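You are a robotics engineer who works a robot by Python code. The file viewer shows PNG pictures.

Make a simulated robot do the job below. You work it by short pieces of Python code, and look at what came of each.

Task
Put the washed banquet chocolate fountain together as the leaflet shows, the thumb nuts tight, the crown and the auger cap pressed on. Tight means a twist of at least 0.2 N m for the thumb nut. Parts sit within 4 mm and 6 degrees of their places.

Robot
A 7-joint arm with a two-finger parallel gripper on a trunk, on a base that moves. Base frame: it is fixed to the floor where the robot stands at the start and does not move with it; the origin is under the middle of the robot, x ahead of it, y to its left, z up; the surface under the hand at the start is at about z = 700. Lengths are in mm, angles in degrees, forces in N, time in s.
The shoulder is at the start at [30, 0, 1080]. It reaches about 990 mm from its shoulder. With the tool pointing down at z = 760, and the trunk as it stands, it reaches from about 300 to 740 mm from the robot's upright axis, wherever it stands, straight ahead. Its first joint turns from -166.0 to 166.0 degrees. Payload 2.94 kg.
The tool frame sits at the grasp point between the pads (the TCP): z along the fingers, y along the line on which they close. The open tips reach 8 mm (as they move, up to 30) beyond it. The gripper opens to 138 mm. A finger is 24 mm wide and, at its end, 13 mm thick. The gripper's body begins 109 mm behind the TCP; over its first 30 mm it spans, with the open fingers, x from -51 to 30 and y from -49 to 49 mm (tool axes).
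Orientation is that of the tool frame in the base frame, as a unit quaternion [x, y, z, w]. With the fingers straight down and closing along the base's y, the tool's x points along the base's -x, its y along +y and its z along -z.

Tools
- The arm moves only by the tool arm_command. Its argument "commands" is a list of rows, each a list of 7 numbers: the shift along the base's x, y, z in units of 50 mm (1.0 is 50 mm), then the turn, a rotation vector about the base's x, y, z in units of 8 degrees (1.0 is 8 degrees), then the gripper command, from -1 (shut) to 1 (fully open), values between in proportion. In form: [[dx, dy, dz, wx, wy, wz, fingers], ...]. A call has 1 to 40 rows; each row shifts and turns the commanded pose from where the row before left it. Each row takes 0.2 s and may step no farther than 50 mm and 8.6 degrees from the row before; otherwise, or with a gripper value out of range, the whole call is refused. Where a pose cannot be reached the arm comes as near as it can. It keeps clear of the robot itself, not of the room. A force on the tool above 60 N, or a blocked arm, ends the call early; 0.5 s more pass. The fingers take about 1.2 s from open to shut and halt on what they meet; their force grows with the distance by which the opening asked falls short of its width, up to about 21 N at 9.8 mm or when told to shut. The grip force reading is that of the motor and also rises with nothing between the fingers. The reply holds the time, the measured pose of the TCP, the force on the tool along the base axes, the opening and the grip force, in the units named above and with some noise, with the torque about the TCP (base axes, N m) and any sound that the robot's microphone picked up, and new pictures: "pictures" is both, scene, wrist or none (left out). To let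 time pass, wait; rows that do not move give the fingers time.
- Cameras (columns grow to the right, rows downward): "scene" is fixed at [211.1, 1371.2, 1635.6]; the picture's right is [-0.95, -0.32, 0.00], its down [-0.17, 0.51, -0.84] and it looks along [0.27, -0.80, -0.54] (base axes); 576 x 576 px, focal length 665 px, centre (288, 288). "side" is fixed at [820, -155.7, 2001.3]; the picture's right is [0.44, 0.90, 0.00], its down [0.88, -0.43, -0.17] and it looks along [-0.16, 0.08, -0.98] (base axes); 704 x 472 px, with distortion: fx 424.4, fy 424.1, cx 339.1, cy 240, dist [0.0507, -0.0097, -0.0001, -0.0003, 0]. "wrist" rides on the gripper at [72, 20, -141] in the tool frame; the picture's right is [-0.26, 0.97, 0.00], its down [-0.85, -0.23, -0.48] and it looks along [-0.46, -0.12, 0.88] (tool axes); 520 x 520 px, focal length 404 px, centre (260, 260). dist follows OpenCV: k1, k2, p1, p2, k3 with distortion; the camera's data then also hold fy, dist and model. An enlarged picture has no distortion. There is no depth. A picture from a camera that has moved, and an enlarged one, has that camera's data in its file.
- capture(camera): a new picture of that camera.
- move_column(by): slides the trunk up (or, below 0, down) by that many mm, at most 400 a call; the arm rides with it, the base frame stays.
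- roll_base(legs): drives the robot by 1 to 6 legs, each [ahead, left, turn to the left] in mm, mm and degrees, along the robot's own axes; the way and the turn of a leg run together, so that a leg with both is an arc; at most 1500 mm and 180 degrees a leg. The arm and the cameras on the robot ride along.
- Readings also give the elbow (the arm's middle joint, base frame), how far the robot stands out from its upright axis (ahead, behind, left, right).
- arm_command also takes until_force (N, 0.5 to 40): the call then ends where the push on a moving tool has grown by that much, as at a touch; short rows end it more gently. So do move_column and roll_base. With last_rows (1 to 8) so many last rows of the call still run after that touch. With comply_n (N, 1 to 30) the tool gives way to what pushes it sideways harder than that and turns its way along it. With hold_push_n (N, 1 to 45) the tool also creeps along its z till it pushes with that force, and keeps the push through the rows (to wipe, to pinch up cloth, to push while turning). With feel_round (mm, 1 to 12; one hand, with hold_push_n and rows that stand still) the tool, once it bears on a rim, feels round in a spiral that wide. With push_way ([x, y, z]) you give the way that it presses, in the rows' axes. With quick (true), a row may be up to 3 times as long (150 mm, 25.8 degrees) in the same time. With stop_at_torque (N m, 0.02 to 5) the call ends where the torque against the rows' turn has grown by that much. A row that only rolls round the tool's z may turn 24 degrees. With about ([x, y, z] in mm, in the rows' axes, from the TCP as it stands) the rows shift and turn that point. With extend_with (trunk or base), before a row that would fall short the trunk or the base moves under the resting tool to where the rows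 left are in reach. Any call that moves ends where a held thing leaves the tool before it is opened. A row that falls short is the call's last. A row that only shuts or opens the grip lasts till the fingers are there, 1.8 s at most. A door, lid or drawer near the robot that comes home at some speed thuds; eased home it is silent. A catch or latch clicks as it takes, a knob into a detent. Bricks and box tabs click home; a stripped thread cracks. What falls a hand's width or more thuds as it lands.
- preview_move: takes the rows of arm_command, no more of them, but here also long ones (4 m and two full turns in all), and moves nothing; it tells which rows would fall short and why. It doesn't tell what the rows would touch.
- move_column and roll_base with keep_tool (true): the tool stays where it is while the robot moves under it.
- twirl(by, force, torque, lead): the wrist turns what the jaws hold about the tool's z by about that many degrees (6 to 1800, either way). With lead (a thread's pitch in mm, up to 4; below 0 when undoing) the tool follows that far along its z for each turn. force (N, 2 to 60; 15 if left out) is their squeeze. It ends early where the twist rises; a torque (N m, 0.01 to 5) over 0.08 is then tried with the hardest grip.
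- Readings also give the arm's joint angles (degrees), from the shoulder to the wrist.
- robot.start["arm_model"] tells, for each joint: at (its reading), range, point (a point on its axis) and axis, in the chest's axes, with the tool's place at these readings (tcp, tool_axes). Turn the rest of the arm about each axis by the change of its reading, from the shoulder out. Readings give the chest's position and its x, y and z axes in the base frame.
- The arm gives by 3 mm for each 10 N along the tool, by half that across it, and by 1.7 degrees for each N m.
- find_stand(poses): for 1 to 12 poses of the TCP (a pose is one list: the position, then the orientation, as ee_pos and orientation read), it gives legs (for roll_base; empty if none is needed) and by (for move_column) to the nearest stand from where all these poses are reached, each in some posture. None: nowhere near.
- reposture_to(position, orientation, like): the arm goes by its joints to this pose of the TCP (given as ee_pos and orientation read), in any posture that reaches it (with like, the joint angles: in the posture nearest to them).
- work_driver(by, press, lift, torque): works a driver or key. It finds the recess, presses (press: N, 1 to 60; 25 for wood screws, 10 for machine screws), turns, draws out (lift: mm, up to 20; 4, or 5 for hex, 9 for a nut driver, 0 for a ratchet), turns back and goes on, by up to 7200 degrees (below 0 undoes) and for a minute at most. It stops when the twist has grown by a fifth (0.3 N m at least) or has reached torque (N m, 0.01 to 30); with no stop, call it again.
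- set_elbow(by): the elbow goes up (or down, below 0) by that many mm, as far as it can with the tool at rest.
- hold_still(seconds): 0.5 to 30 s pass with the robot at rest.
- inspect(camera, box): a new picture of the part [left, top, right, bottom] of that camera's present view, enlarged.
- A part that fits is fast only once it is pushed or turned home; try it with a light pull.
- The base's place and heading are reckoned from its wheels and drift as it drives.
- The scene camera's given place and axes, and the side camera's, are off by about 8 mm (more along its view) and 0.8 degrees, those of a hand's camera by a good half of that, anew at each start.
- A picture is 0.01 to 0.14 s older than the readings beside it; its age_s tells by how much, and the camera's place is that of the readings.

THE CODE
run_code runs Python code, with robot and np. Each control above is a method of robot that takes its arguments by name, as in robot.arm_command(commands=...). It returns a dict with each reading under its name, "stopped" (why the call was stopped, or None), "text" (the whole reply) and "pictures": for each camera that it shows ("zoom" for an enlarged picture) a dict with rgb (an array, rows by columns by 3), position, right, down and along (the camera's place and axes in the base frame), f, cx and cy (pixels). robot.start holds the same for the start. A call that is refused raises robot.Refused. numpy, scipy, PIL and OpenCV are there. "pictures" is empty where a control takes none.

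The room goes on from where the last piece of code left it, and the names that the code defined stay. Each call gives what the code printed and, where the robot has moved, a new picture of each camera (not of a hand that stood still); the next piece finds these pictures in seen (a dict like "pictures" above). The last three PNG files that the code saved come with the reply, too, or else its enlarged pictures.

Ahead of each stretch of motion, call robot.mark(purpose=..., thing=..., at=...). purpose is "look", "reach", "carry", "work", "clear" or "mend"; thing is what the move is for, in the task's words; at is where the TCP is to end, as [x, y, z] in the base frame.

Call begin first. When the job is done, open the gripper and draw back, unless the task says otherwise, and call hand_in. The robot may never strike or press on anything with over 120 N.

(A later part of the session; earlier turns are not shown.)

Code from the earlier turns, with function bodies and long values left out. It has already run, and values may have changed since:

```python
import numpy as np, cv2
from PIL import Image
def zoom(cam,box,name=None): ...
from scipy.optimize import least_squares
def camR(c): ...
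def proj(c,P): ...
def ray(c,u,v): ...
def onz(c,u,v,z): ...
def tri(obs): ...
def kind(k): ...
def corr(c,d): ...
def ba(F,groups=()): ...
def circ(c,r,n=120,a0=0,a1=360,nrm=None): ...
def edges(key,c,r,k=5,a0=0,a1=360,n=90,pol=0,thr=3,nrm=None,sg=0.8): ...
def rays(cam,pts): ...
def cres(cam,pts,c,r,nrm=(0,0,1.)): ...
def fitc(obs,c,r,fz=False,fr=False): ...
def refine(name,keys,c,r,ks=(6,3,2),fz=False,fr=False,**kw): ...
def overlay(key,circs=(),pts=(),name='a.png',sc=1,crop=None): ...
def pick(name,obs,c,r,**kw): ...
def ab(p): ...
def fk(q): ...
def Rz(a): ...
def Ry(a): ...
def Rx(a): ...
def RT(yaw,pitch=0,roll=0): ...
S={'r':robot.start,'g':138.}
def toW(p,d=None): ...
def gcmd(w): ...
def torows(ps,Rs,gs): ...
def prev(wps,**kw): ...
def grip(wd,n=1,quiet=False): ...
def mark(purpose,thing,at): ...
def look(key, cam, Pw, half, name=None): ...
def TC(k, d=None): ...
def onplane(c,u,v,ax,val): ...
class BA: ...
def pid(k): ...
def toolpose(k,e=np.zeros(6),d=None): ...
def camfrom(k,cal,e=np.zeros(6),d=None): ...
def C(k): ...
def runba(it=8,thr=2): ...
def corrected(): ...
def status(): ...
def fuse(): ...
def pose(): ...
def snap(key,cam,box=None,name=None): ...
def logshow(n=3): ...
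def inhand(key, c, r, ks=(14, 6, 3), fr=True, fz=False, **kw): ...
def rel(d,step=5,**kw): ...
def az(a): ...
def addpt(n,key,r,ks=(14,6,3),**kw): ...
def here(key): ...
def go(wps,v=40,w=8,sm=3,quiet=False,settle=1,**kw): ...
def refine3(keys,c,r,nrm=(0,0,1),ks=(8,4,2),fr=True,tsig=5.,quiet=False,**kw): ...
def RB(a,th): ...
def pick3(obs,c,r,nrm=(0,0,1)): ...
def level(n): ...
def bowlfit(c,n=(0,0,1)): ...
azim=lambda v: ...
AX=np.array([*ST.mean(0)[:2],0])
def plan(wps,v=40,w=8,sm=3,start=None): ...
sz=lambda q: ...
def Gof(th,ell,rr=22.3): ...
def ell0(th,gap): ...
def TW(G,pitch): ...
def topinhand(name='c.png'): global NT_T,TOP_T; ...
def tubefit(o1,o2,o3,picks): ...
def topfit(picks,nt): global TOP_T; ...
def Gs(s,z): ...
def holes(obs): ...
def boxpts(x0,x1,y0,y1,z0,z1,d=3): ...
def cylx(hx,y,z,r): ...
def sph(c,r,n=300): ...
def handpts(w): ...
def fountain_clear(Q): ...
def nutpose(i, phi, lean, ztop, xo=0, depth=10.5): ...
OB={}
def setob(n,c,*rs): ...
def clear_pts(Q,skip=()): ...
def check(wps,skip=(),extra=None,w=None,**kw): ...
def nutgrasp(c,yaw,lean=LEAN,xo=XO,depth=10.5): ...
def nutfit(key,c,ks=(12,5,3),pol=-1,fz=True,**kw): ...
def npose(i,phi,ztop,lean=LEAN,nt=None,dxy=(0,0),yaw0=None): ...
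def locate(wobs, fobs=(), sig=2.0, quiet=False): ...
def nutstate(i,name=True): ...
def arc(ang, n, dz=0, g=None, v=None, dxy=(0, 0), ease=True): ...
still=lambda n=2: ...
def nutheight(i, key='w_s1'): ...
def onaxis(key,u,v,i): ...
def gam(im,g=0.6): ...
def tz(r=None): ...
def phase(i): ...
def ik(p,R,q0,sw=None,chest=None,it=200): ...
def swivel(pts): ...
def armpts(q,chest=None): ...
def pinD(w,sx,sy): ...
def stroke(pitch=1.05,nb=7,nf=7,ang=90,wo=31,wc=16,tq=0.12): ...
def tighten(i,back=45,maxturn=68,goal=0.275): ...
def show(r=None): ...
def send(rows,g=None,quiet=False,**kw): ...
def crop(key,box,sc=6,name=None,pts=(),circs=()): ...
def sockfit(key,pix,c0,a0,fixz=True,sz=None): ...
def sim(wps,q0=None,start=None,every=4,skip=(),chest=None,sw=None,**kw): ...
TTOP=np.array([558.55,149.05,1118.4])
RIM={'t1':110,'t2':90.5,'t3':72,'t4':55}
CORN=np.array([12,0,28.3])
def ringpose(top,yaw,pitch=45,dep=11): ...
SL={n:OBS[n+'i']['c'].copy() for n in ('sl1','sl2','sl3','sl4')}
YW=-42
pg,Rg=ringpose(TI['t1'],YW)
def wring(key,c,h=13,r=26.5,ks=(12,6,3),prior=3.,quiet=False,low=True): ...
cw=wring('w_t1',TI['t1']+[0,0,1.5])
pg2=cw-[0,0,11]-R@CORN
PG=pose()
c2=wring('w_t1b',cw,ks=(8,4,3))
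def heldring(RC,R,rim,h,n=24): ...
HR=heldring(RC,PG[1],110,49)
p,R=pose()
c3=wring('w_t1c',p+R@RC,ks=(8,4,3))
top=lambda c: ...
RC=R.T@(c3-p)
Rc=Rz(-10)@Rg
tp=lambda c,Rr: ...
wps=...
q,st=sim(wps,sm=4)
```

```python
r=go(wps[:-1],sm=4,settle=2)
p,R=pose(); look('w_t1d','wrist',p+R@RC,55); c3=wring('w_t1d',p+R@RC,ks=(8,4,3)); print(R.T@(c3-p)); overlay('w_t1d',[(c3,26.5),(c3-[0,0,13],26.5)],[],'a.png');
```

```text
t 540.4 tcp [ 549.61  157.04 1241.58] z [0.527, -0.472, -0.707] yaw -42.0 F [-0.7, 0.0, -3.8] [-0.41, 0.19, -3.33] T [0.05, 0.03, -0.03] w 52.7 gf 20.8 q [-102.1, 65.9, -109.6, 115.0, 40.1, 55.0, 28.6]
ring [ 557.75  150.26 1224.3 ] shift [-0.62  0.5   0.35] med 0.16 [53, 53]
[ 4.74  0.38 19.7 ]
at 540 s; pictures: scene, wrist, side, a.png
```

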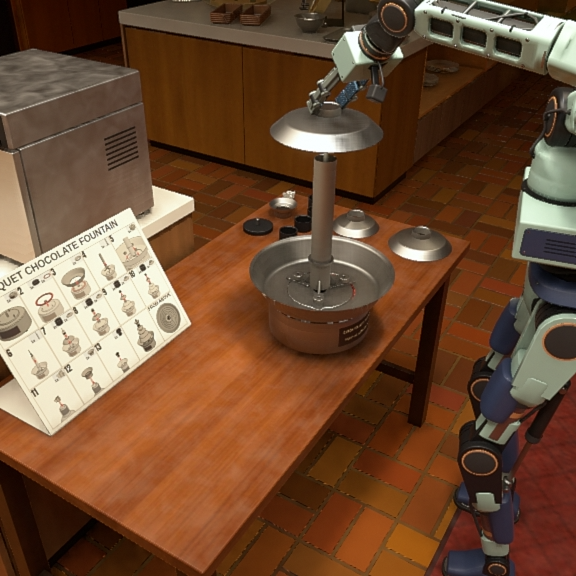

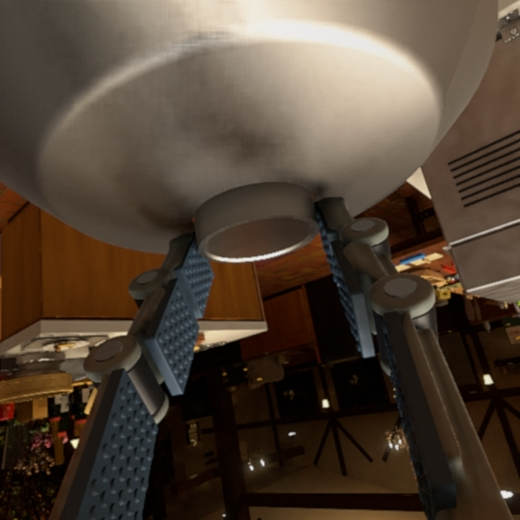

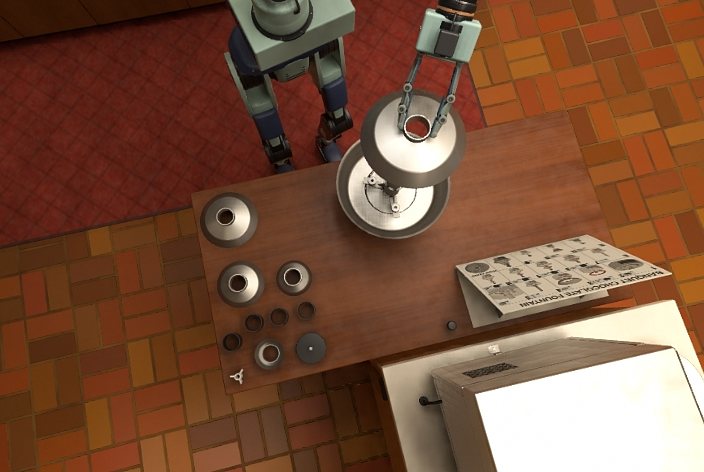

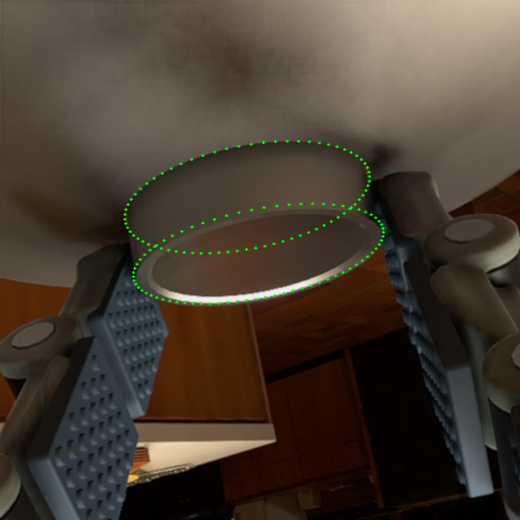

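```python
RC=np.array([4.65,.35,19.9])
r=go([(tp(TTOP+[0,0,22+8],Rg),Rg,None,16)],settle=2)
def meas(tag,rim=None,h=None,png=True,top=None):
    p,R=pose(); c=p+R@RC if top is None else top; half=(rim or 30)+15
    look('sc_m'+tag,'scene',c-[0,0,15],half); look('si_m'+tag,'side',c-[0,0,15],half); look('si_n'+tag,'side',c,40); look('sc_n'+tag,'scene',c,40)
    return c
c=meas('1',110,49)
overlay('sc_m1',[(c,26.5),(c-[0,0,48.7],110)],[],'a.png'); overlay('si_m1',[(c,26.5),(c-[0,0,48.7],110)],[],'b.png')
Image.fromarray(np.hstack([overlay('si_n1',[(c,26.5),(TTOP,22.5)],[],None,2,(232,116,472,356)),overlay('sc_n1',[(c,26.5),(c-[0,0,13],26.5)],[],None,2,(168,168,408,408))])).save('c.png')
```

```text
t 542.2 tcp [ 550.54  154.92 1165.91] z [0.526, -0.472, -0.707] yaw -42.0 F [-0.4, 0.1, -4.1] [-0.01, -0.15, -3.74] T [0.08, 0.04, 0.01] w 52.7 gf 20.9 q [-101.9, 69.6, -101.1, 121.3, 46.8, 47.2, 29.1]
at 542 s; pictures: scene, wrist, side, a.png, b.png, c.png
```

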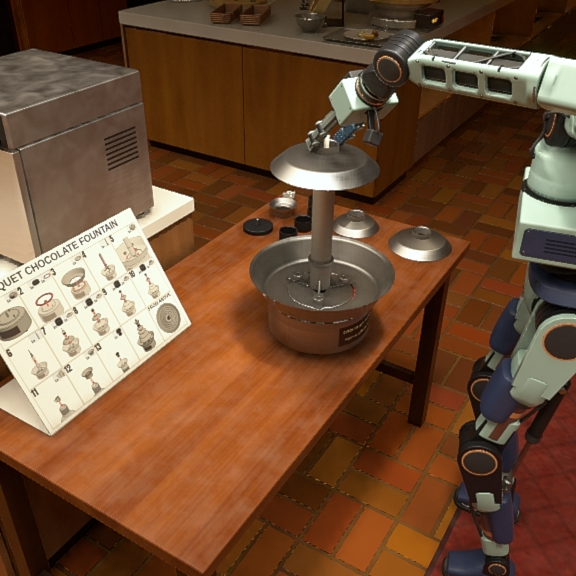

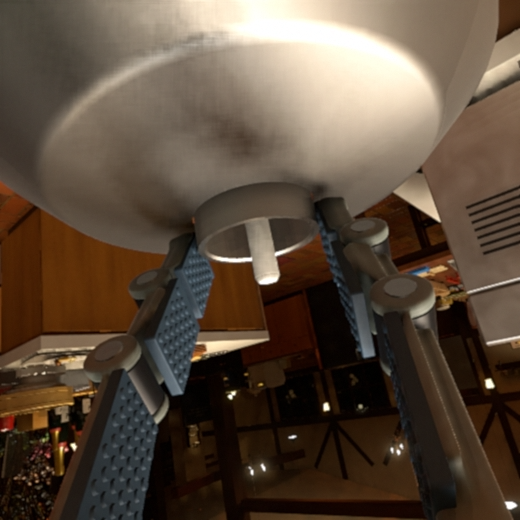

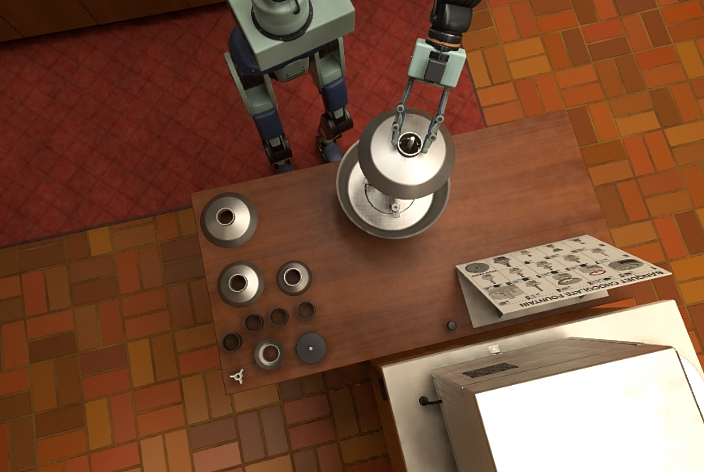

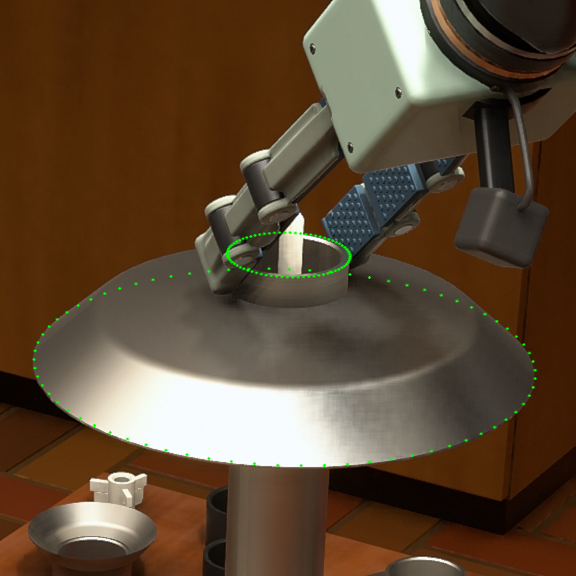

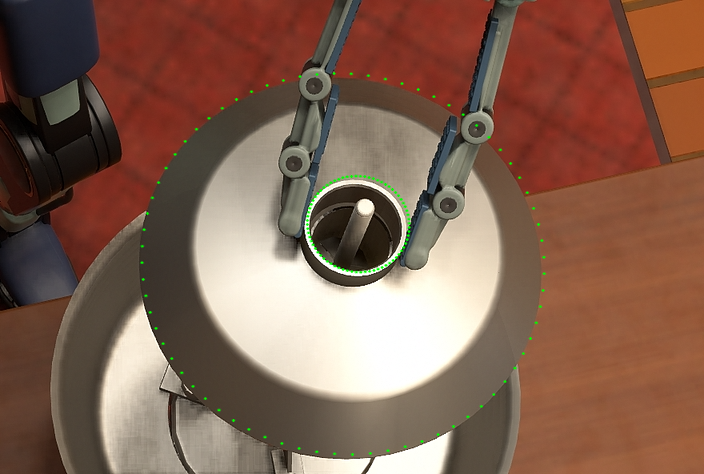

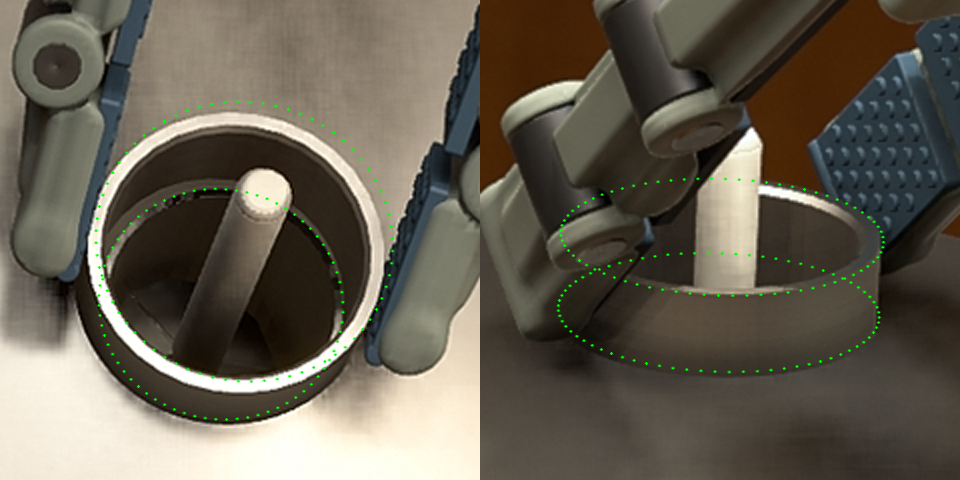

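```python
def tierfit(tag,c,rim,h):
    b=azim(C('sc_m'+tag)['position']-c)
    cr,rr,n=refine3([('sc_m'+tag,dict(a0=b-85,a1=b+85)),('si_m'+tag,{})],c-[0,0,h],rim,ks=(5,3,2),fr=False)
    ct,_,_=refine3([('si_n'+tag,dict(pol=-1)),('sc_n'+tag,dict(dz=-13,a0=b-30,a1=b+80)),('sc_n'+tag,dict(a0=b+95,a1=b+165))],cr+n*h,26.5,nrm=n,ks=(5,3,2),tsig=1e3,quiet=True) if False else (None,None,None)
    obs=[]; ct=cr+n*h
    for k in (5,3,2):
        E=[('si_n'+tag,edges('si_n'+tag,ct,26.5,k=k,pol=-1,nrm=n),0),('sc_n'+tag,edges('sc_n'+tag,ct-n*13,26.5,k=k,a0=b-30,a1=b+80,nrm=n,n=40,thr=1.5),13),('sc_n'+tag,edges('sc_n'+tag,ct,26.5,k=k,a0=b+110,a1=b+165,nrm=n,n=20),0)]
        s=least_squares(lambda x:np.concatenate([cres(C(kk),e,x-n*d,26.5,n) for kk,e,d in E if len(e)]),ct,loss='cauchy',f_scale=.6); ct=s.x
    print('collar top',ct,'from rim',cr+n*h,'bottom - tube top',ct-n*22-TTOP,'med %.2f'%np.median(abs(s.fun)),[len(e) for _,e,_ in E]); return ct,n
ct,n=tierfit('1',c+[0.5,-1,-1],110,48.7)
Image.fromarray(np.hstack([overlay('si_n1',[(ct,26.5,n),(ct-n*21,23,n),(TTOP,22.5)],[],None,3,(272,156,432,316)),overlay('sc_n1',[(ct,26.5,n),(ct-n*13,26.5,n)],[],None,3,(228,208,388,368))])).save('c.png')
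```

```text
circle [ 559.72  146.07 1097.47] r 110.16 tilt [ 0.14 -0.4 ] med 0.17 [89, 84]
collar top [ 559.46  146.3  1146.73] from rim [ 559.83  145.73 1146.17] bottom - tube top [ 0.86 -2.6   6.33] med 0.13 [90, 38, 11]
at 542 s; pictures: c.png
```

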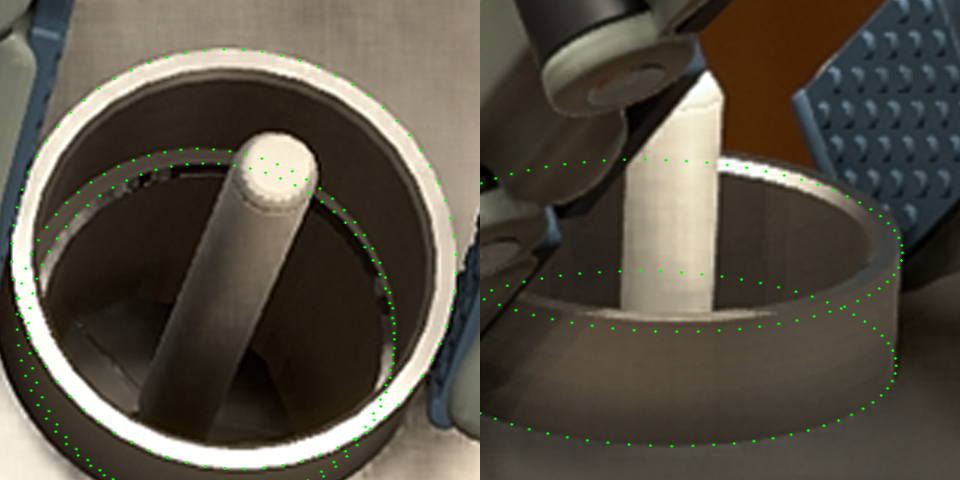

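```python
rel([-0.9,2.6,-3],step=3,quiet=True); show()
c=meas('1',110,49,top=ct+[-0.9,2.6,-3]); ct,n=tierfit('1',c,110,48.7)
```

```text
t 542.9 tcp [ 549.33  157.04 1162.91] z [0.526, -0.473, -0.707] yaw -42.0 F [-0.5, -0.3, -3.0]  T [-0.01, 0.02, 0.0] w 52.7 gf 20.7 q [-102.2, 69.9, -100.7, 121.4, 47.0, 47.2, 29.5]
circle [ 558.83  148.61 1094.68] r 110.17 tilt [ 0.05 -0.3 ] med 0.15 [89, 88]
collar top [ 558.53  148.91 1143.84] from rim [ 558.87  148.36 1143.38] bottom - tube top [-0.04 -0.03  3.44] med 0.10 [89, 36, 12]
at 543 s; pictures: scene, wrist, side, 1067_zoom.png, 1069_zoom.png, 1071_zoom.png
```

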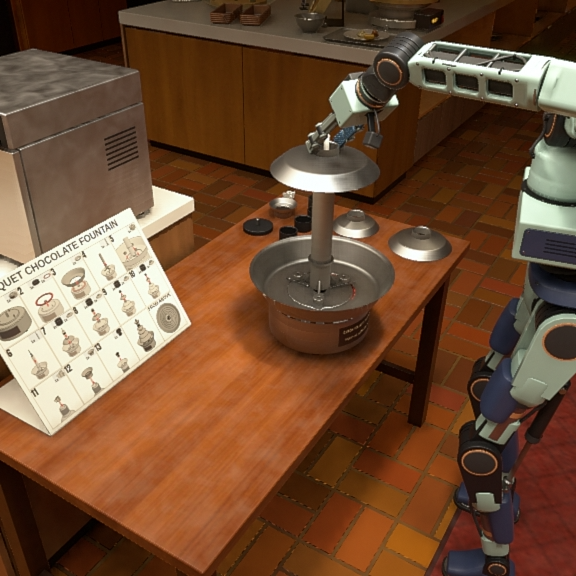

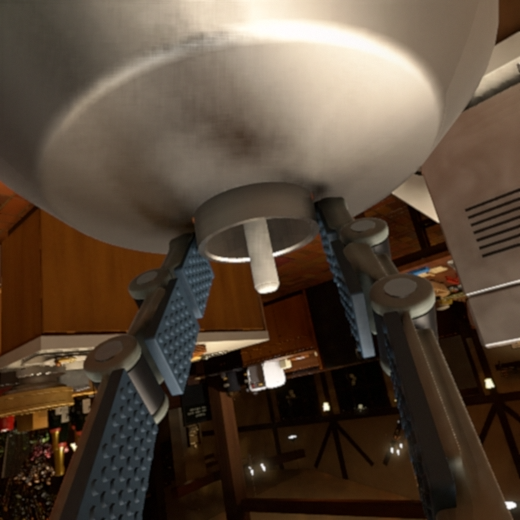

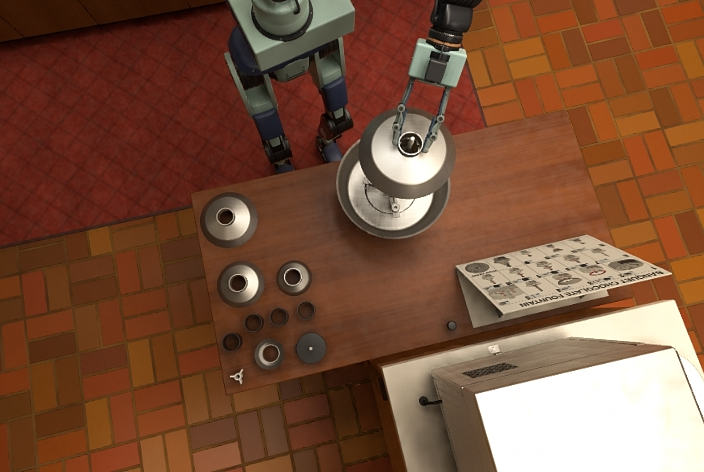

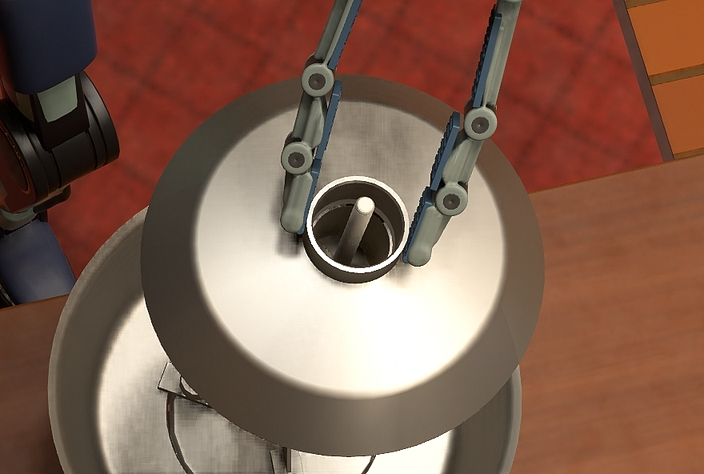

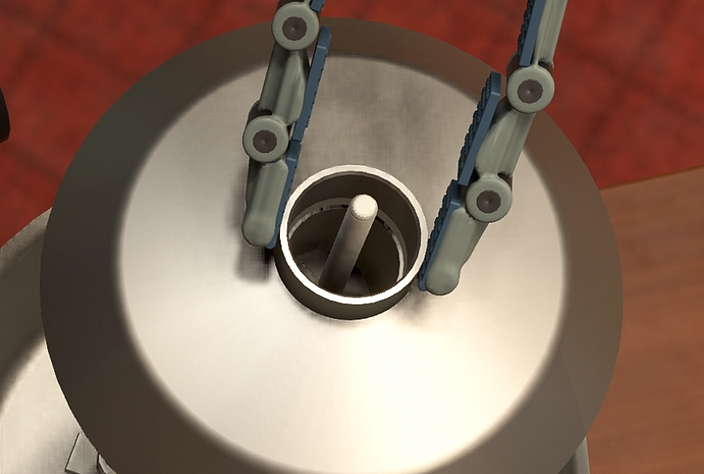

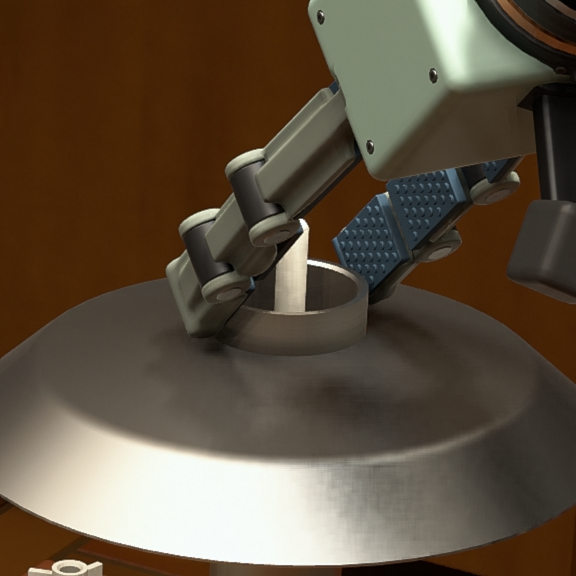

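```python
p,R=pose(); TZ=ct[2]-p[2]; prev([(p-[0,0,240],None)],v=15)
r=rel([0,0,-30],step=4,until_force=6); print('top z',pose()[0][2]+TZ)
if not r['stopped']:
    r=rel([-0.3,0,-100],step=10,until_force=6); print('top z',pose()[0][2]+TZ)
```

```text
18 rows: every row is in reach
t 544.9 tcp [ 549.77  157.16 1132.78] z [0.526, -0.472, -0.707] yaw -42.0 F [-0.2, 0.2, -3.9]  T [0.02, 0.03, 0.01] w 52.7 gf 20.6 q [-101.9, 71.0, -96.7, 123.1, 49.6, 43.8, 30.2]
top z 1113.708771061793
t 549.3 tcp [ 549.48  157.39 1031.97] z [0.527, -0.472, -0.707] yaw -41.9 F [0.0, 0.2, -2.9]  T [0.0, 0.06, 0.01] w 52.7 gf 20.5 q [-99.2, 75.8, -82.1, 125.7, 60.5, 33.8, 31.3]
top z 1012.8940836238298
at 549 s; pictures: scene, wrist, side
```

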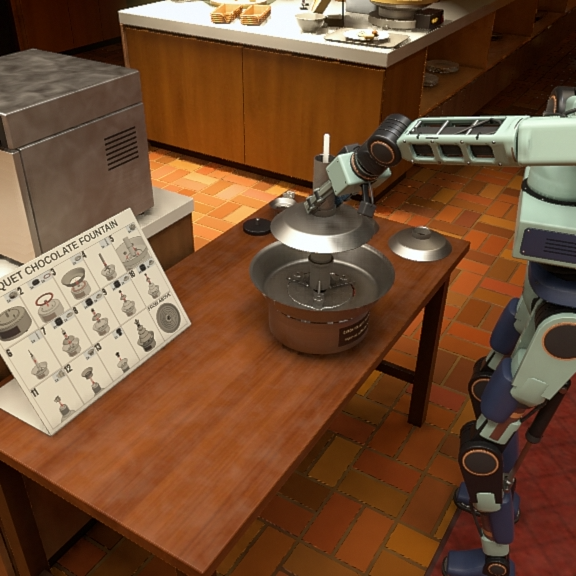

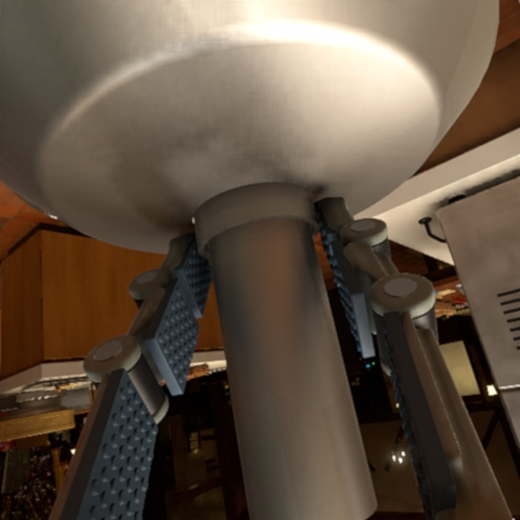

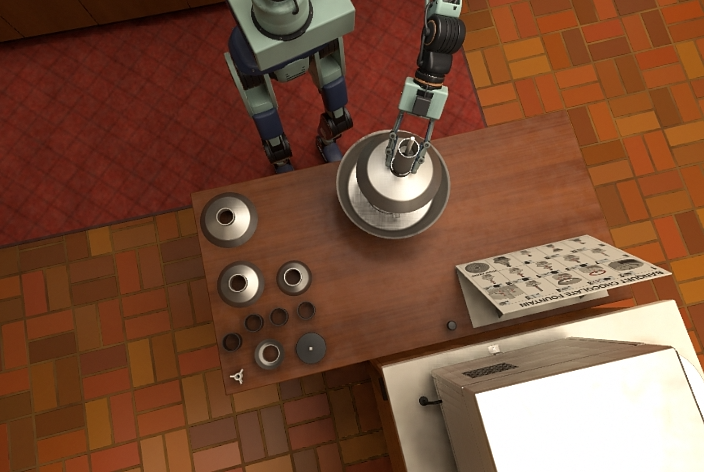

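```python
p,R=pose(); check([(p-[0,0,105],None)],skip=('tube',),w=70)
r=go([(p+[-0.3,0,-94],None,None,10),(p+[-0.3,0,-112],None,None,3)],sm=1,settle=0,until_force=6); print('top z',pose()[0][2]+TZ)
c=meas('2',110,49); ct,n=tierfit('2',np.r_[AX[:2],pose()[0][2]+TZ],110,48.7)
```

```text
5 rows [(59.1, 'auger', 'box', 0), (93.7, 'base', 'tip', 4), (94.1, 'bowl', 'cam', 4), (99.0, 'table', 'body', 0)] | every row is in reach
   >> ["stopped in row 16: the force on the tool changed by as much as was asked; the commanded pose now lies on the row's line, as far along as the tool got"]
t 554.8 tcp [549.81 158.08 928.17] z [0.526, -0.472, -0.707] yaw -41.9 F [0.0, -0.1, -3.4]  T [-0.03, 0.04, -0.01] w 52.7 gf 21.5 q [-94.7, 81.6, -67.4, 123.0, 70.6, 24.4, 32.9]
top z 909.0998557117882
circle [559.08 148.84 859.79] r 110.13 tilt [ 0.01 -0.33] med 0.20 [88, 76]
collar top [558.86 149.02 908.82] from rim [559.08 148.56 908.49] bottom - tube top [   0.31    0.1  -231.58] med 0.11 [59, 40, 2]
at 555 s; pictures: scene, wrist, side, 1085_zoom.png, 1087_zoom.png, 1089_zoom.png
```

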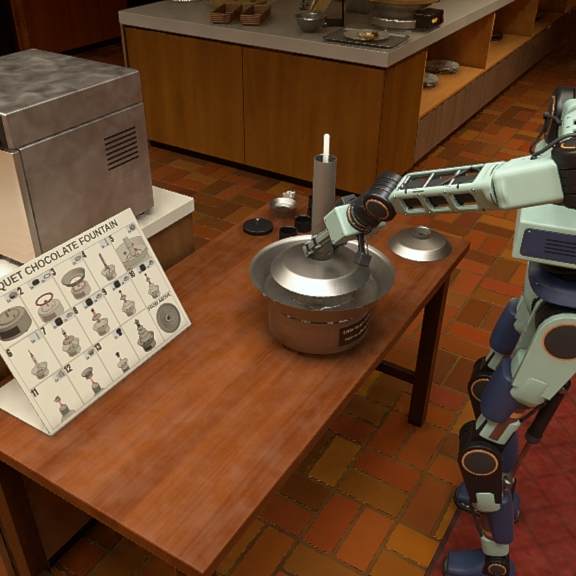

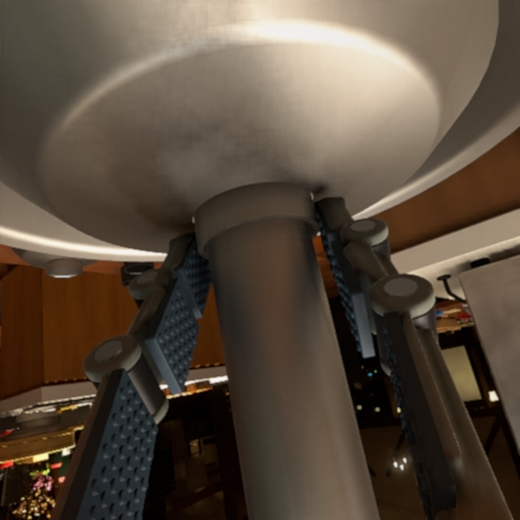

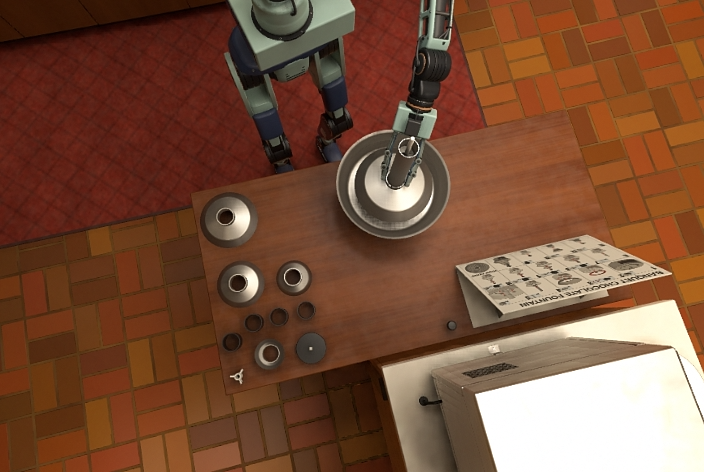

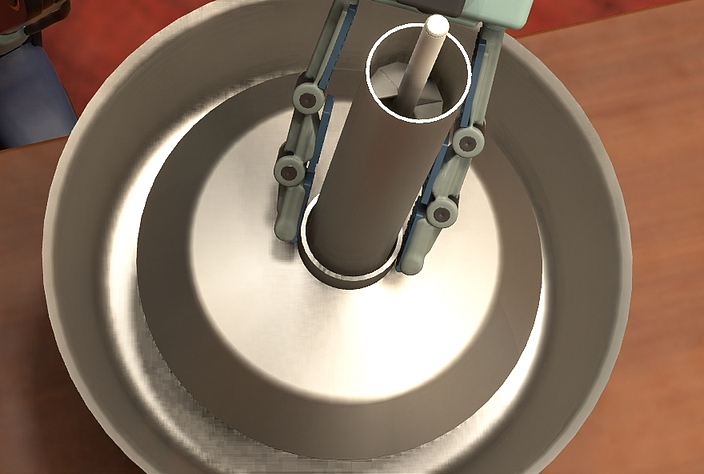

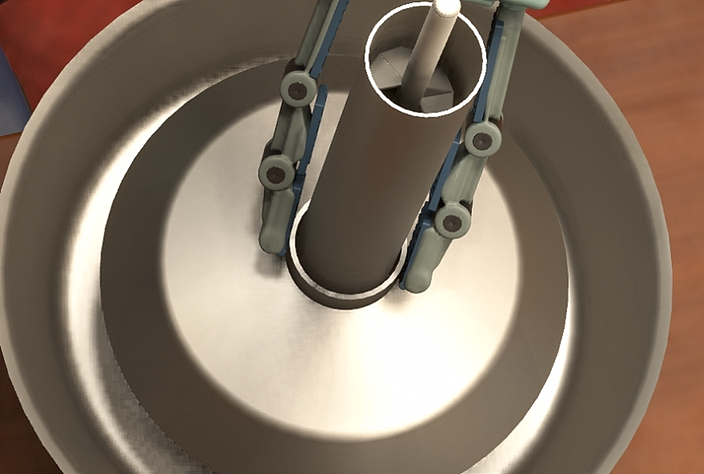

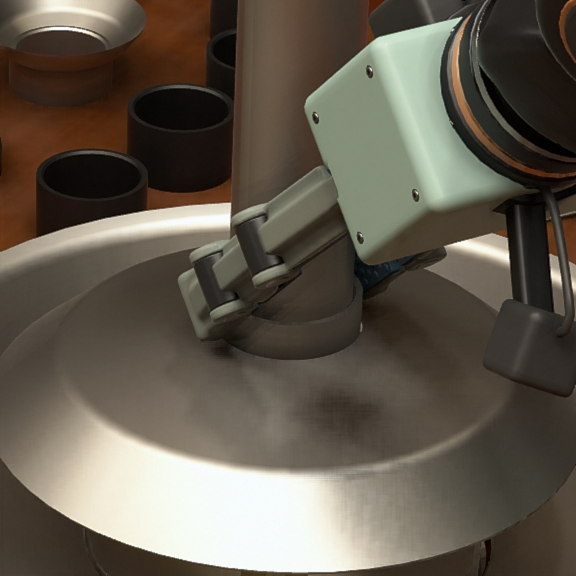

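```python
TOPZ={'t1':908.5}
def addtier(n,z,h): setob('f_'+n,TTOP,(26.5,z-22,z),(RIM[n]*.75,z-h,z-16),(RIM[n],z-h,z-h+14))
addtier('t1',908.5,48.7)
p,R=pose(); fw=az(YW); lf=az(YW+90)
def around(p,z2=None):
    a=p-fw*52+[0,0,45]; b=a-lf*80+fw*0; c=b+fw*90-lf*25
    return [(p-fw*15+[0,0,15],None,None,15),(a,None,None,28),(b,None,None,35),(c,None,None,40)]
pg,Rg=ringpose(SL['sl1'],YW,dep=20)
wps=around(p)+[(pg-fw*70+[0,0,150],Rg,72),(pg+[0,0,30],Rg,72,30)]
S['g']=72; check(wps); check(wps+[(pg,Rg,66,10)],skip=('sl1','f_t1')); q,st=sim(wps+[(pg,Rg,66,10)],every=2); S['g']=38
```

```text
23 rows [(8.8, 'f_t1', 'tip', 0), (10.5, 'tube', 'tip', 6), (15.7, 'sl1', 'tip', 22), (24.9, 'sl2', 'tip', 22)] | every row is in reach
26 rows [(10.0, 'sl2', 'tip', 25), (10.5, 'tube', 'tip', 6), (13.0, 'table', 'tip', 25), (19.5, 't4', 'link', 25)] | every row is in reach
0 [547. 160. 932.] q [-96.  82. -68. 123.  70.  25.  34.] e 0.0 dq 1 sw 72 elbow [ 102.  403. 1262.] wrist [ 404.  289. 1124.] table 99
2 [529. 177. 953.] q [-101.   82.  -72.  124.   66.   30.   38.] e 0.0 dq 3 sw 74 elbow [  69.  401. 1265.] wrist [ 386.  305. 1146.] table 99
4 [493. 171. 972.] q [-107.   79.  -74.  131.   65.   31.   38.] e 0.0 dq 4 sw 73 elbow [  32.  394. 1280.] wrist [ 350.  299. 1164.] table 99
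6 [475. 119. 973.] q [-104.   72.  -70.  140.   73.   20.   25.] e 0.0 dq 9 sw 65 elbow [  51.  387. 1325.] wrist [ 331.  247. 1166.] table 99
8 [508.  57. 970.] q [-93.  77. -72. 141. 104.  24. -11.] e 0.0 dq 17 sw 71 elbow [ 118.  398. 1293.] wrist [ 365.  185. 1162.] table 99
10 [555.  -1. 953.] q [-80.  88. -74. 136. 119.  35. -26.] e 0.0 dq 7 sw 81 elbow [ 198.  393. 1229.] wrist [ 412.  127. 1145.] table 99
12 [603. -58. 932.] q [-67.  94. -75. 129. 126.  40. -33.] e 0.0 dq 6 sw 87 elbow [ 273.  362. 1187.] wrist [ 460.   70. 1124.] tube 57
14 [ 651. -115.  911.] q [-55.  99. -76. 118. 129.  42. -36.] e 0.0 dq 6 sw 90 elbow [ 336.  315. 1160.] wrist [ 508.   14. 1103.] tube 41
16 [ 695. -166.  886.] q [-44. 102. -77. 107. 131.  42. -37.] e 0.0 dq 6 sw 92 elbow [ 380.  263. 1141.] wrist [ 552.  -37. 1078.] tube 28
18 [ 722. -192.  842.] q [-37. 106. -76.  97. 133.  38. -35.] e 0.0 dq 5 sw 93 elbow [ 398.  226. 1115.] wrist [ 579.  -64. 1034.] tube 26
20 [ 743. -212.  792.] q [-32. 110. -75.  86. 134.  33. -34.] e 0.0 dq 5 sw 93 elbow [ 407.  191. 1091.] wrist [600. -83. 985.] tube 30
22 [ 753. -221.  759.] q [-28. 113. -74.  79. 134.  29. -32.] e 0.0 dq 3 sw 93 elbow [ 410.  169. 1075.] wrist [610. -92. 951.] tube 35
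24 [ 753. -221.  743.] q [-27. 114. -73.  77. 135.  28. -32.] e 0.0 dq 1 sw 93 elbow [ 408.  164. 1067.] wrist [610. -92. 935.] tube 38
25 [ 753. -221.  739.] q [-27. 114. -73.  77. 135.  28. -32.] e 0.0 dq 0 sw 93 elbow [ 408.  162. 1065.] wrist [610. -92. 932.] tube 39
at 555 s; pictures: scene, wrist, side
```

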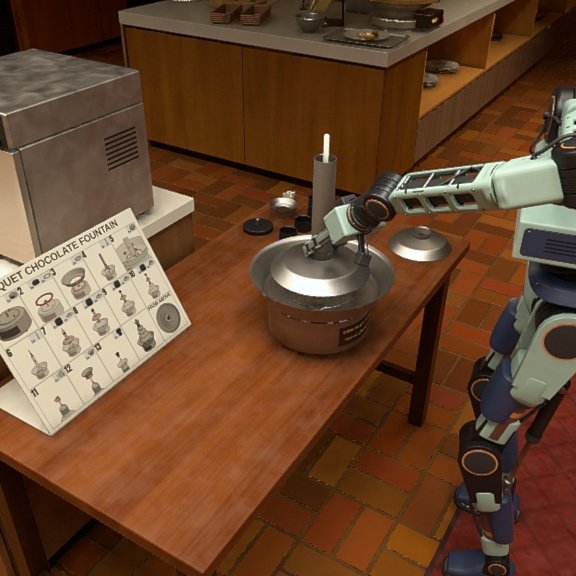

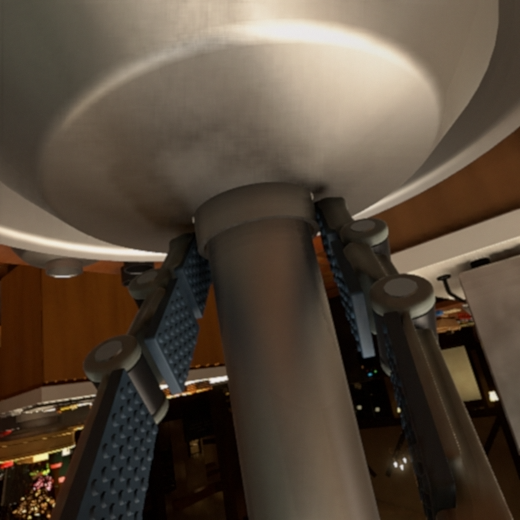

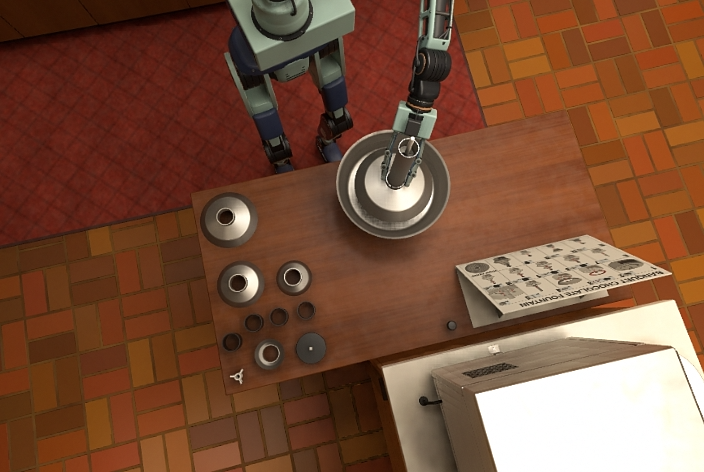

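```python
def sweep(p,R,q0,sws,chest=None):
    q=np.radians(q0); ch=np.array(S['r']['chest position']) if chest is None else np.array(chest,float)
    for sw in sws:
        for _ in range(3): q,e=ik(p,R,q,sw=sw,chest=ch)
        print(sw,np.round(np.degrees(q)),'e %.1f'%e,'elbow',np.round(fk(q)[2][3]+ch))
    return np.degrees(q)
q1=sweep(p,R,S['r']['joint angles'],range(70,-11,-10))
print('over the top'); S['g']=72
a=p-fw*52+[0,0,45]
pg,Rg=ringpose(SL['sl1'],-15,dep=20)
wps=[(p-fw*15+[0,0,15],None,None,15),(a,None,None,28),(a-lf*85+[0,0,40],RT(-36,45),None,35),([580,-10,1010],RT(-20,45)),(pg-az(-15)*60+[0,0,150],Rg,72),(pg+[0,0,30],Rg,72,30),(pg,Rg,66,10)]
check(wps,skip=('sl1','f_t1')); q,st=sim(wps,every=2); S['g']=38
```

```text
70 [-94.  81. -67. 123.  69.  24.  34.] e 0.0 elbow [ 109.  403. 1267.]
60 [-90.  73. -61. 123.  52.  16.  47.] e 0.0 elbow [ 132.  393. 1312.]
50 [-85.  66. -54. 123.  16.  11.  79.] e 0.0 elbow [ 159.  377. 1353.]
40 [-79.  59. -46. 123. -33.  12. 124.] e 0.0 elbow [ 189.  355. 1388.]
30 [-71.  53. -37. 123. -60.  19. 147.] e 0.0 elbow [ 221.  326. 1416.]
20 [-62.  49. -26. 123. -73.  27. 157.] e 0.0 elbow [ 254.  294. 1437.]
10 [-51.  46. -14. 123. -81.  35. 161.] e 0.0 elbow [ 288.  257. 1450.]
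0 [-39.  45.  -0. 123. -87.  44. 162.] e 0.0 elbow [ 321.  218. 1455.]
-10 [-27.  46.  14. 123. -91.  53. 162.] e 0.0 elbow [ 352.  177. 1450.]
over the top
27 rows [(10.2, 'sl2', 'tip', 24), (12.2, 'tube', 'tip', 1), (13.0, 'table', 'tip', 26), (32.8, 't4', 'link', 26)] | would fall short: row 9 (row 9: joint 4 at its end (1 is at the shoulder); short by 39.0 mm and 4.0 degrees; another posture of the arm reaches the last pose; with extend_with the robot looks for a place from which the rows are in reach)
0 [547. 160. 932.] q [-96.  82. -68. 123.  70.  25.  34.] e 0.0 dq 1 sw 72 elbow [ 102.  403. 1262.] wrist [ 404.  289. 1124.] table 99
2 [529. 177. 954.] q [-101.   82.  -72.  124.   66.   30.   38.] e 0.0 dq 3 sw 74 elbow [  69.  401. 1265.] wrist [ 386.  305. 1146.] table 99
4 [494. 172. 985.] q [-108.   77.  -75.  132.   65.   29.   35.] e 0.0 dq 5 sw 72 elbow [  29.  390. 1294.] wrist [ 347.  295. 1177.] table 99
6 [ 471.  126. 1008.] q [-108.   65.  -75.  144.   76.   17.   13.] e 0.0 dq 14 sw 61 elbow [  33.  368. 1367.] wrist [ 314.  237. 1201.] table 99
8 [ 508.   70. 1012.] q [-96.  74. -80. 147. 117.  31. -39.] e 1.9 dq 21 sw 71 elbow [ 100.  393. 1317.] wrist [ 342.  164. 1204.] table 99
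10 [ 560.   11. 1009.] q [-78.  83. -83. 144. 131.  51. -61.] e 0.0 dq 9 sw 81 elbow [ 212.  387. 1264.] wrist [ 383.   85. 1201.] table 99
12 [602. -48. 987.] q [-61.  88. -81. 138. 138.  62. -71.] e 0.0 dq 8 sw 85 elbow [ 307.  344. 1229.] wrist [ 420.   15. 1179.] table 99
14 [ 636. -109.  951.] q [-48.  94. -78. 129. 144.  67. -77.] e 0.0 dq 7 sw 88 elbow [ 370.  288. 1193.] wrist [ 452.  -51. 1143.] tube 89
16 [ 670. -169.  914.] q [-36.  98. -77. 117. 148.  68. -79.] e 0.0 dq 6 sw 90 elbow [ 413.  224. 1163.] wrist [ 485. -116. 1107.] tube 60
18 [ 700. -209.  872.] q [-27. 102. -75. 105. 151.  66. -80.] e 0.0 dq 6 sw 91 elbow [ 430.  175. 1137.] wrist [ 515. -159. 1064.] tube 48
20 [ 726. -219.  820.] q [-24. 107. -73.  95. 155.  60. -80.] e 0.0 dq 5 sw 91 elbow [ 431.  151. 1111.] wrist [ 541. -169. 1013.] tube 44
22 [ 747. -224.  774.] q [-20. 110. -72.  86. 157.  54. -80.] e 0.0 dq 4 sw 91 elbow [ 429.  128. 1088.] wrist [ 561. -175.  966.] tube 47
24 [ 751. -225.  749.] q [-19. 112. -71.  81. 159.  51. -80.] e 0.0 dq 1 sw 91 elbow [ 426.  118. 1076.] wrist [ 565. -176.  942.] tube 52
26 [ 751. -225.  739.] q [-18. 113. -71.  80. 160.  51. -81.] e 0.0 dq 0 sw 91 elbow [ 424.  115. 1070.] wrist [ 565. -176.  932.] tube 55
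at 555 s; pictures: scene, wrist, side
```

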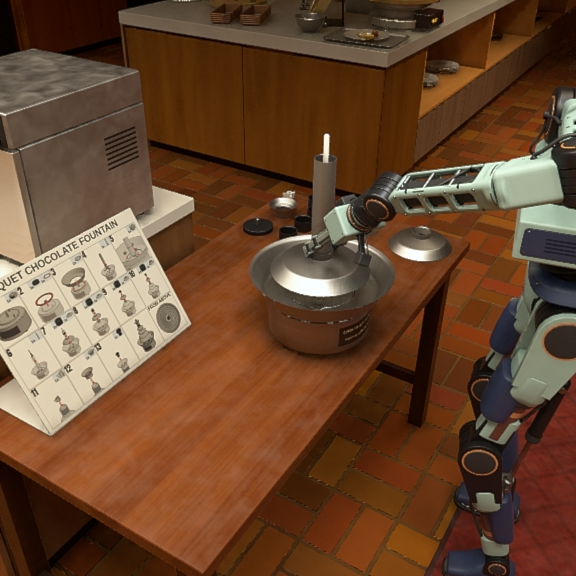

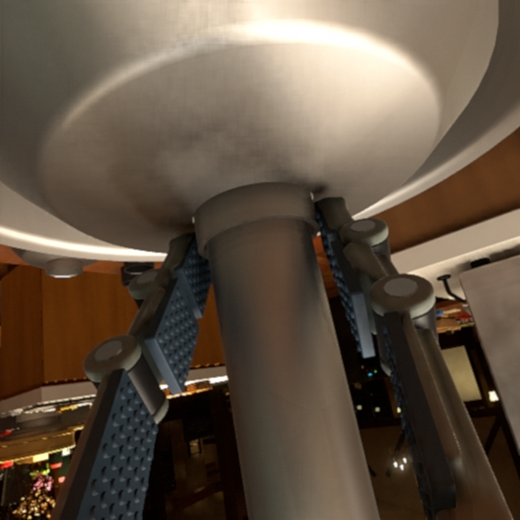

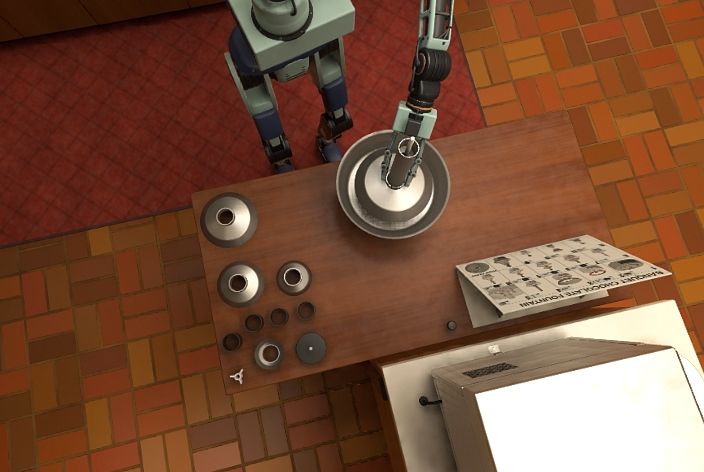

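```python
S['g']=72
pg,Rg=ringpose(SL['sl1'],-38,dep=20)
for zt,y2 in ((1120,-52),(1060,-52),(1060,-60)):
    a=p-fw*50+[0,0,55]; b=np.r_[(a-lf*25)[:2],zt-50]; b2=np.r_[(a-lf*85+fw*5)[:2],zt]
    wps=[(p-fw*15+[0,0,15],None,None,15),(a,None,None,28),(b,None,None,40),(b2,RT(-48,45),None,35),([590,-70,zt-10],RT(y2,45)),([680,-180,930],RT(-45,45)),(pg+[0,0,30],Rg,72,35)]
    print('---',zt,y2); check(wps+[(pg,Rg,66,10)],skip=('sl1','f_t1')); q,st=sim(wps,every=3)
S['g']=38
```

```text
--- 1120 -52
30 rows [(8.7, 'sl2', 'tip', 29), (8.7, 'tube', 'tip', 7), (13.0, 'table', 'tip', 29), (21.0, 't4', 'link', 29)] | every row is in reach
0 [547. 160. 932.] q [-96.  82. -68. 123.  70.  25.  34.] e 0.0 dq 1 sw 72 elbow [ 102.  403. 1262.] wrist [ 404.  289. 1124.] table 99
3 [519. 183. 979.] q [-104.   79.  -75.  126.   61.   32.   40.] e 0.0 dq 4 sw 73 elbow [  53.  397. 1281.] wrist [ 376.  311. 1172.] table 99
6 [ 489.  163. 1074.] q [-111.   70.  -88.  132.   47.   37.   42.] e 0.0 dq 5 sw 72 elbow [  15.  373. 1343.] wrist [ 349.  295. 1266.] table 99
9 [ 483.   90. 1118.] q [-108.   66.  -97.  136.   42.   37.   36.] e 0.0 dq 4 sw 70 elbow [  35.  364. 1376.] wrist [ 356.  235. 1311.] table 99
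12 [ 548.   -8. 1113.] q [-86.  55. -90. 133.  47.  23.  22.] e 0.0 dq 8 sw 58 elbow [ 161.  336. 1428.] wrist [ 426.  141. 1306.] table 99
15 [ 607.  -91. 1076.] q [-60.  47. -72. 126.  54.   9.   7.] e 0.0 dq 10 sw 45 elbow [ 271.  263. 1458.] wrist [ 485.   58. 1269.] table 99
18 [ 653. -147.  984.] q [-24.  46. -37. 118.  41. -11.   8.] e 0.0 dq 11 sw 26 elbow [ 365.  139. 1455.] wrist [ 522.   -6. 1176.] table 99
21 [ 697. -190.  892.] q [ -6.  58. -23. 105.  30. -19.  12.] e 0.0 dq 5 sw 21 elbow [ 427.   66. 1386.] wrist [ 558.  -58. 1084.] table 99
24 [ 739. -213.  800.] q [  2.  73. -19.  89.  25. -20.  12.] e 0.0 dq 6 sw 20 elbow [ 458.   24. 1297.] wrist [590. -92. 992.] table 99
26 [ 753. -221.  769.] q [  4.  78. -18.  82.  23. -19.  12.] e 0.0 dq 2 sw 20 elbow [ 462.   11. 1264.] wrist [ 601. -103.  962.] table 99
--- 1060 -52
28 rows [(8.0, 'tube', 'tip', 6), (8.7, 'sl2', 'tip', 27), (13.0, 'table', 'tip', 27), (21.0, 't4', 'link', 27)] | every row is in reach
0 [547. 160. 932.] q [-96.  82. -68. 123.  70.  25.  34.] e 0.0 dq 1 sw 72 elbow [ 102.  403. 1262.] wrist [ 404.  289. 1124.] table 99
3 [518. 180. 976.] q [-104.   79.  -75.  126.   62.   31.   40.] e 0.0 dq 3 sw 73 elbow [  53.  397. 1280.] wrist [ 374.  309. 1168.] table 99
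6 [ 474.  139. 1042.] q [-110.   74.  -85.  136.   55.   36.   39.] e 0.0 dq 4 sw 74 elbow [  15.  381. 1319.] wrist [ 340.  277. 1235.] table 99
9 [ 509.   52. 1056.] q [-96.  67. -85. 138.  59.  26.  24.] e 0.0 dq 8 sw 67 elbow [ 104.  377. 1363.] wrist [ 384.  198. 1249.] table 99
12 [ 573.  -44. 1050.] q [-71.  58. -76. 132.  71.  15.   1.] e 0.0 dq 8 sw 55 elbow [ 234.  326. 1409.] wrist [ 452.  107. 1242.] table 99
15 [ 631. -120.  995.] q [-53.  71. -72. 122. 111.  24. -38.] e 0.0 dq 11 sw 64 elbow [ 337.  299. 1332.] wrist [ 504.   25. 1188.] auger 71
18 [ 684. -180.  918.] q [-40.  86. -70. 110. 128.  32. -48.] e 0.0 dq 5 sw 75 elbow [ 401.  251. 1233.] wrist [ 547.  -45. 1110.] tube 43
21 [ 726. -206.  829.] q [-32.  99. -68.  95. 137.  32. -51.] e 0.0 dq 5 sw 81 elbow [ 422.  204. 1155.] wrist [ 580.  -81. 1022.] tube 24
24 [ 753. -221.  769.] q [-26. 106. -67.  82. 141.  29. -52.] e 0.0 dq 2 sw 84 elbow [ 427.  164. 1111.] wrist [ 601. -103.  962.] tube 33
--- 1060 -60
28 rows [(7.9, 'tube', 'tip', 6), (8.7, 'sl2', 'tip', 27), (13.0, 'table', 'tip', 27), (21.0, 't4', 'link', 27)] | every row is in reach
0 [547. 160. 932.] q [-96.  82. -68. 123.  70.  25.  34.] e 0.0 dq 1 sw 72 elbow [ 102.  403. 1262.] wrist [ 404.  289. 1124.] table 99
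3 [518. 180. 976.] q [-104.   79.  -75.  126.   62.   31.   40.] e 0.0 dq 3 sw 73 elbow [  53.  397. 1280.] wrist [ 374.  309. 1168.] table 99
6 [ 474.  139. 1042.] q [-110.   74.  -85.  136.   55.   36.   39.] e 0.0 dq 4 sw 74 elbow [  15.  381. 1318.] wrist [ 341.  277. 1235.] table 99
9 [ 509.   52. 1056.] q [-96.  68. -85. 136.  56.  29.  30.] e 0.0 dq 8 sw 68 elbow [ 106.  382. 1353.] wrist [ 391.  204. 1249.] table 99
12 [ 573.  -44. 1050.] q [-73.  65. -80. 128.  60.  23.  20.] e 0.0 dq 8 sw 63 elbow [ 235.  347. 1370.] wrist [ 471.  120. 1242.] auger 91
15 [ 631. -120.  995.] q [-41.  51. -51. 120.  63.  -2.   0.] e 0.0 dq 18 sw 37 elbow [ 343.  214. 1435.] wrist [ 516.   34. 1188.] auger 70
18 [ 684. -180.  918.] q [ -9.  54. -24. 110.  36. -18.   7.] e 0.0 dq 7 sw 20 elbow [ 412.   77. 1411.] wrist [ 548.  -44. 1110.] table 99
21 [ 726. -206.  829.] q [  1.  68. -18.  95.  28. -21.   9.] e 0.0 dq 5 sw 18 elbow [ 450.   28. 1330.] wrist [ 580.  -81. 1022.] table 99
24 [ 753. -221.  769.] q [  5.  78. -16.  82.  25. -20.   8.] e 0.0 dq 2 sw 18 elbow [ 461.    4. 1266.] wrist [ 601. -103.  962.] table 99
at 555 s; pictures: scene, wrist, side
```

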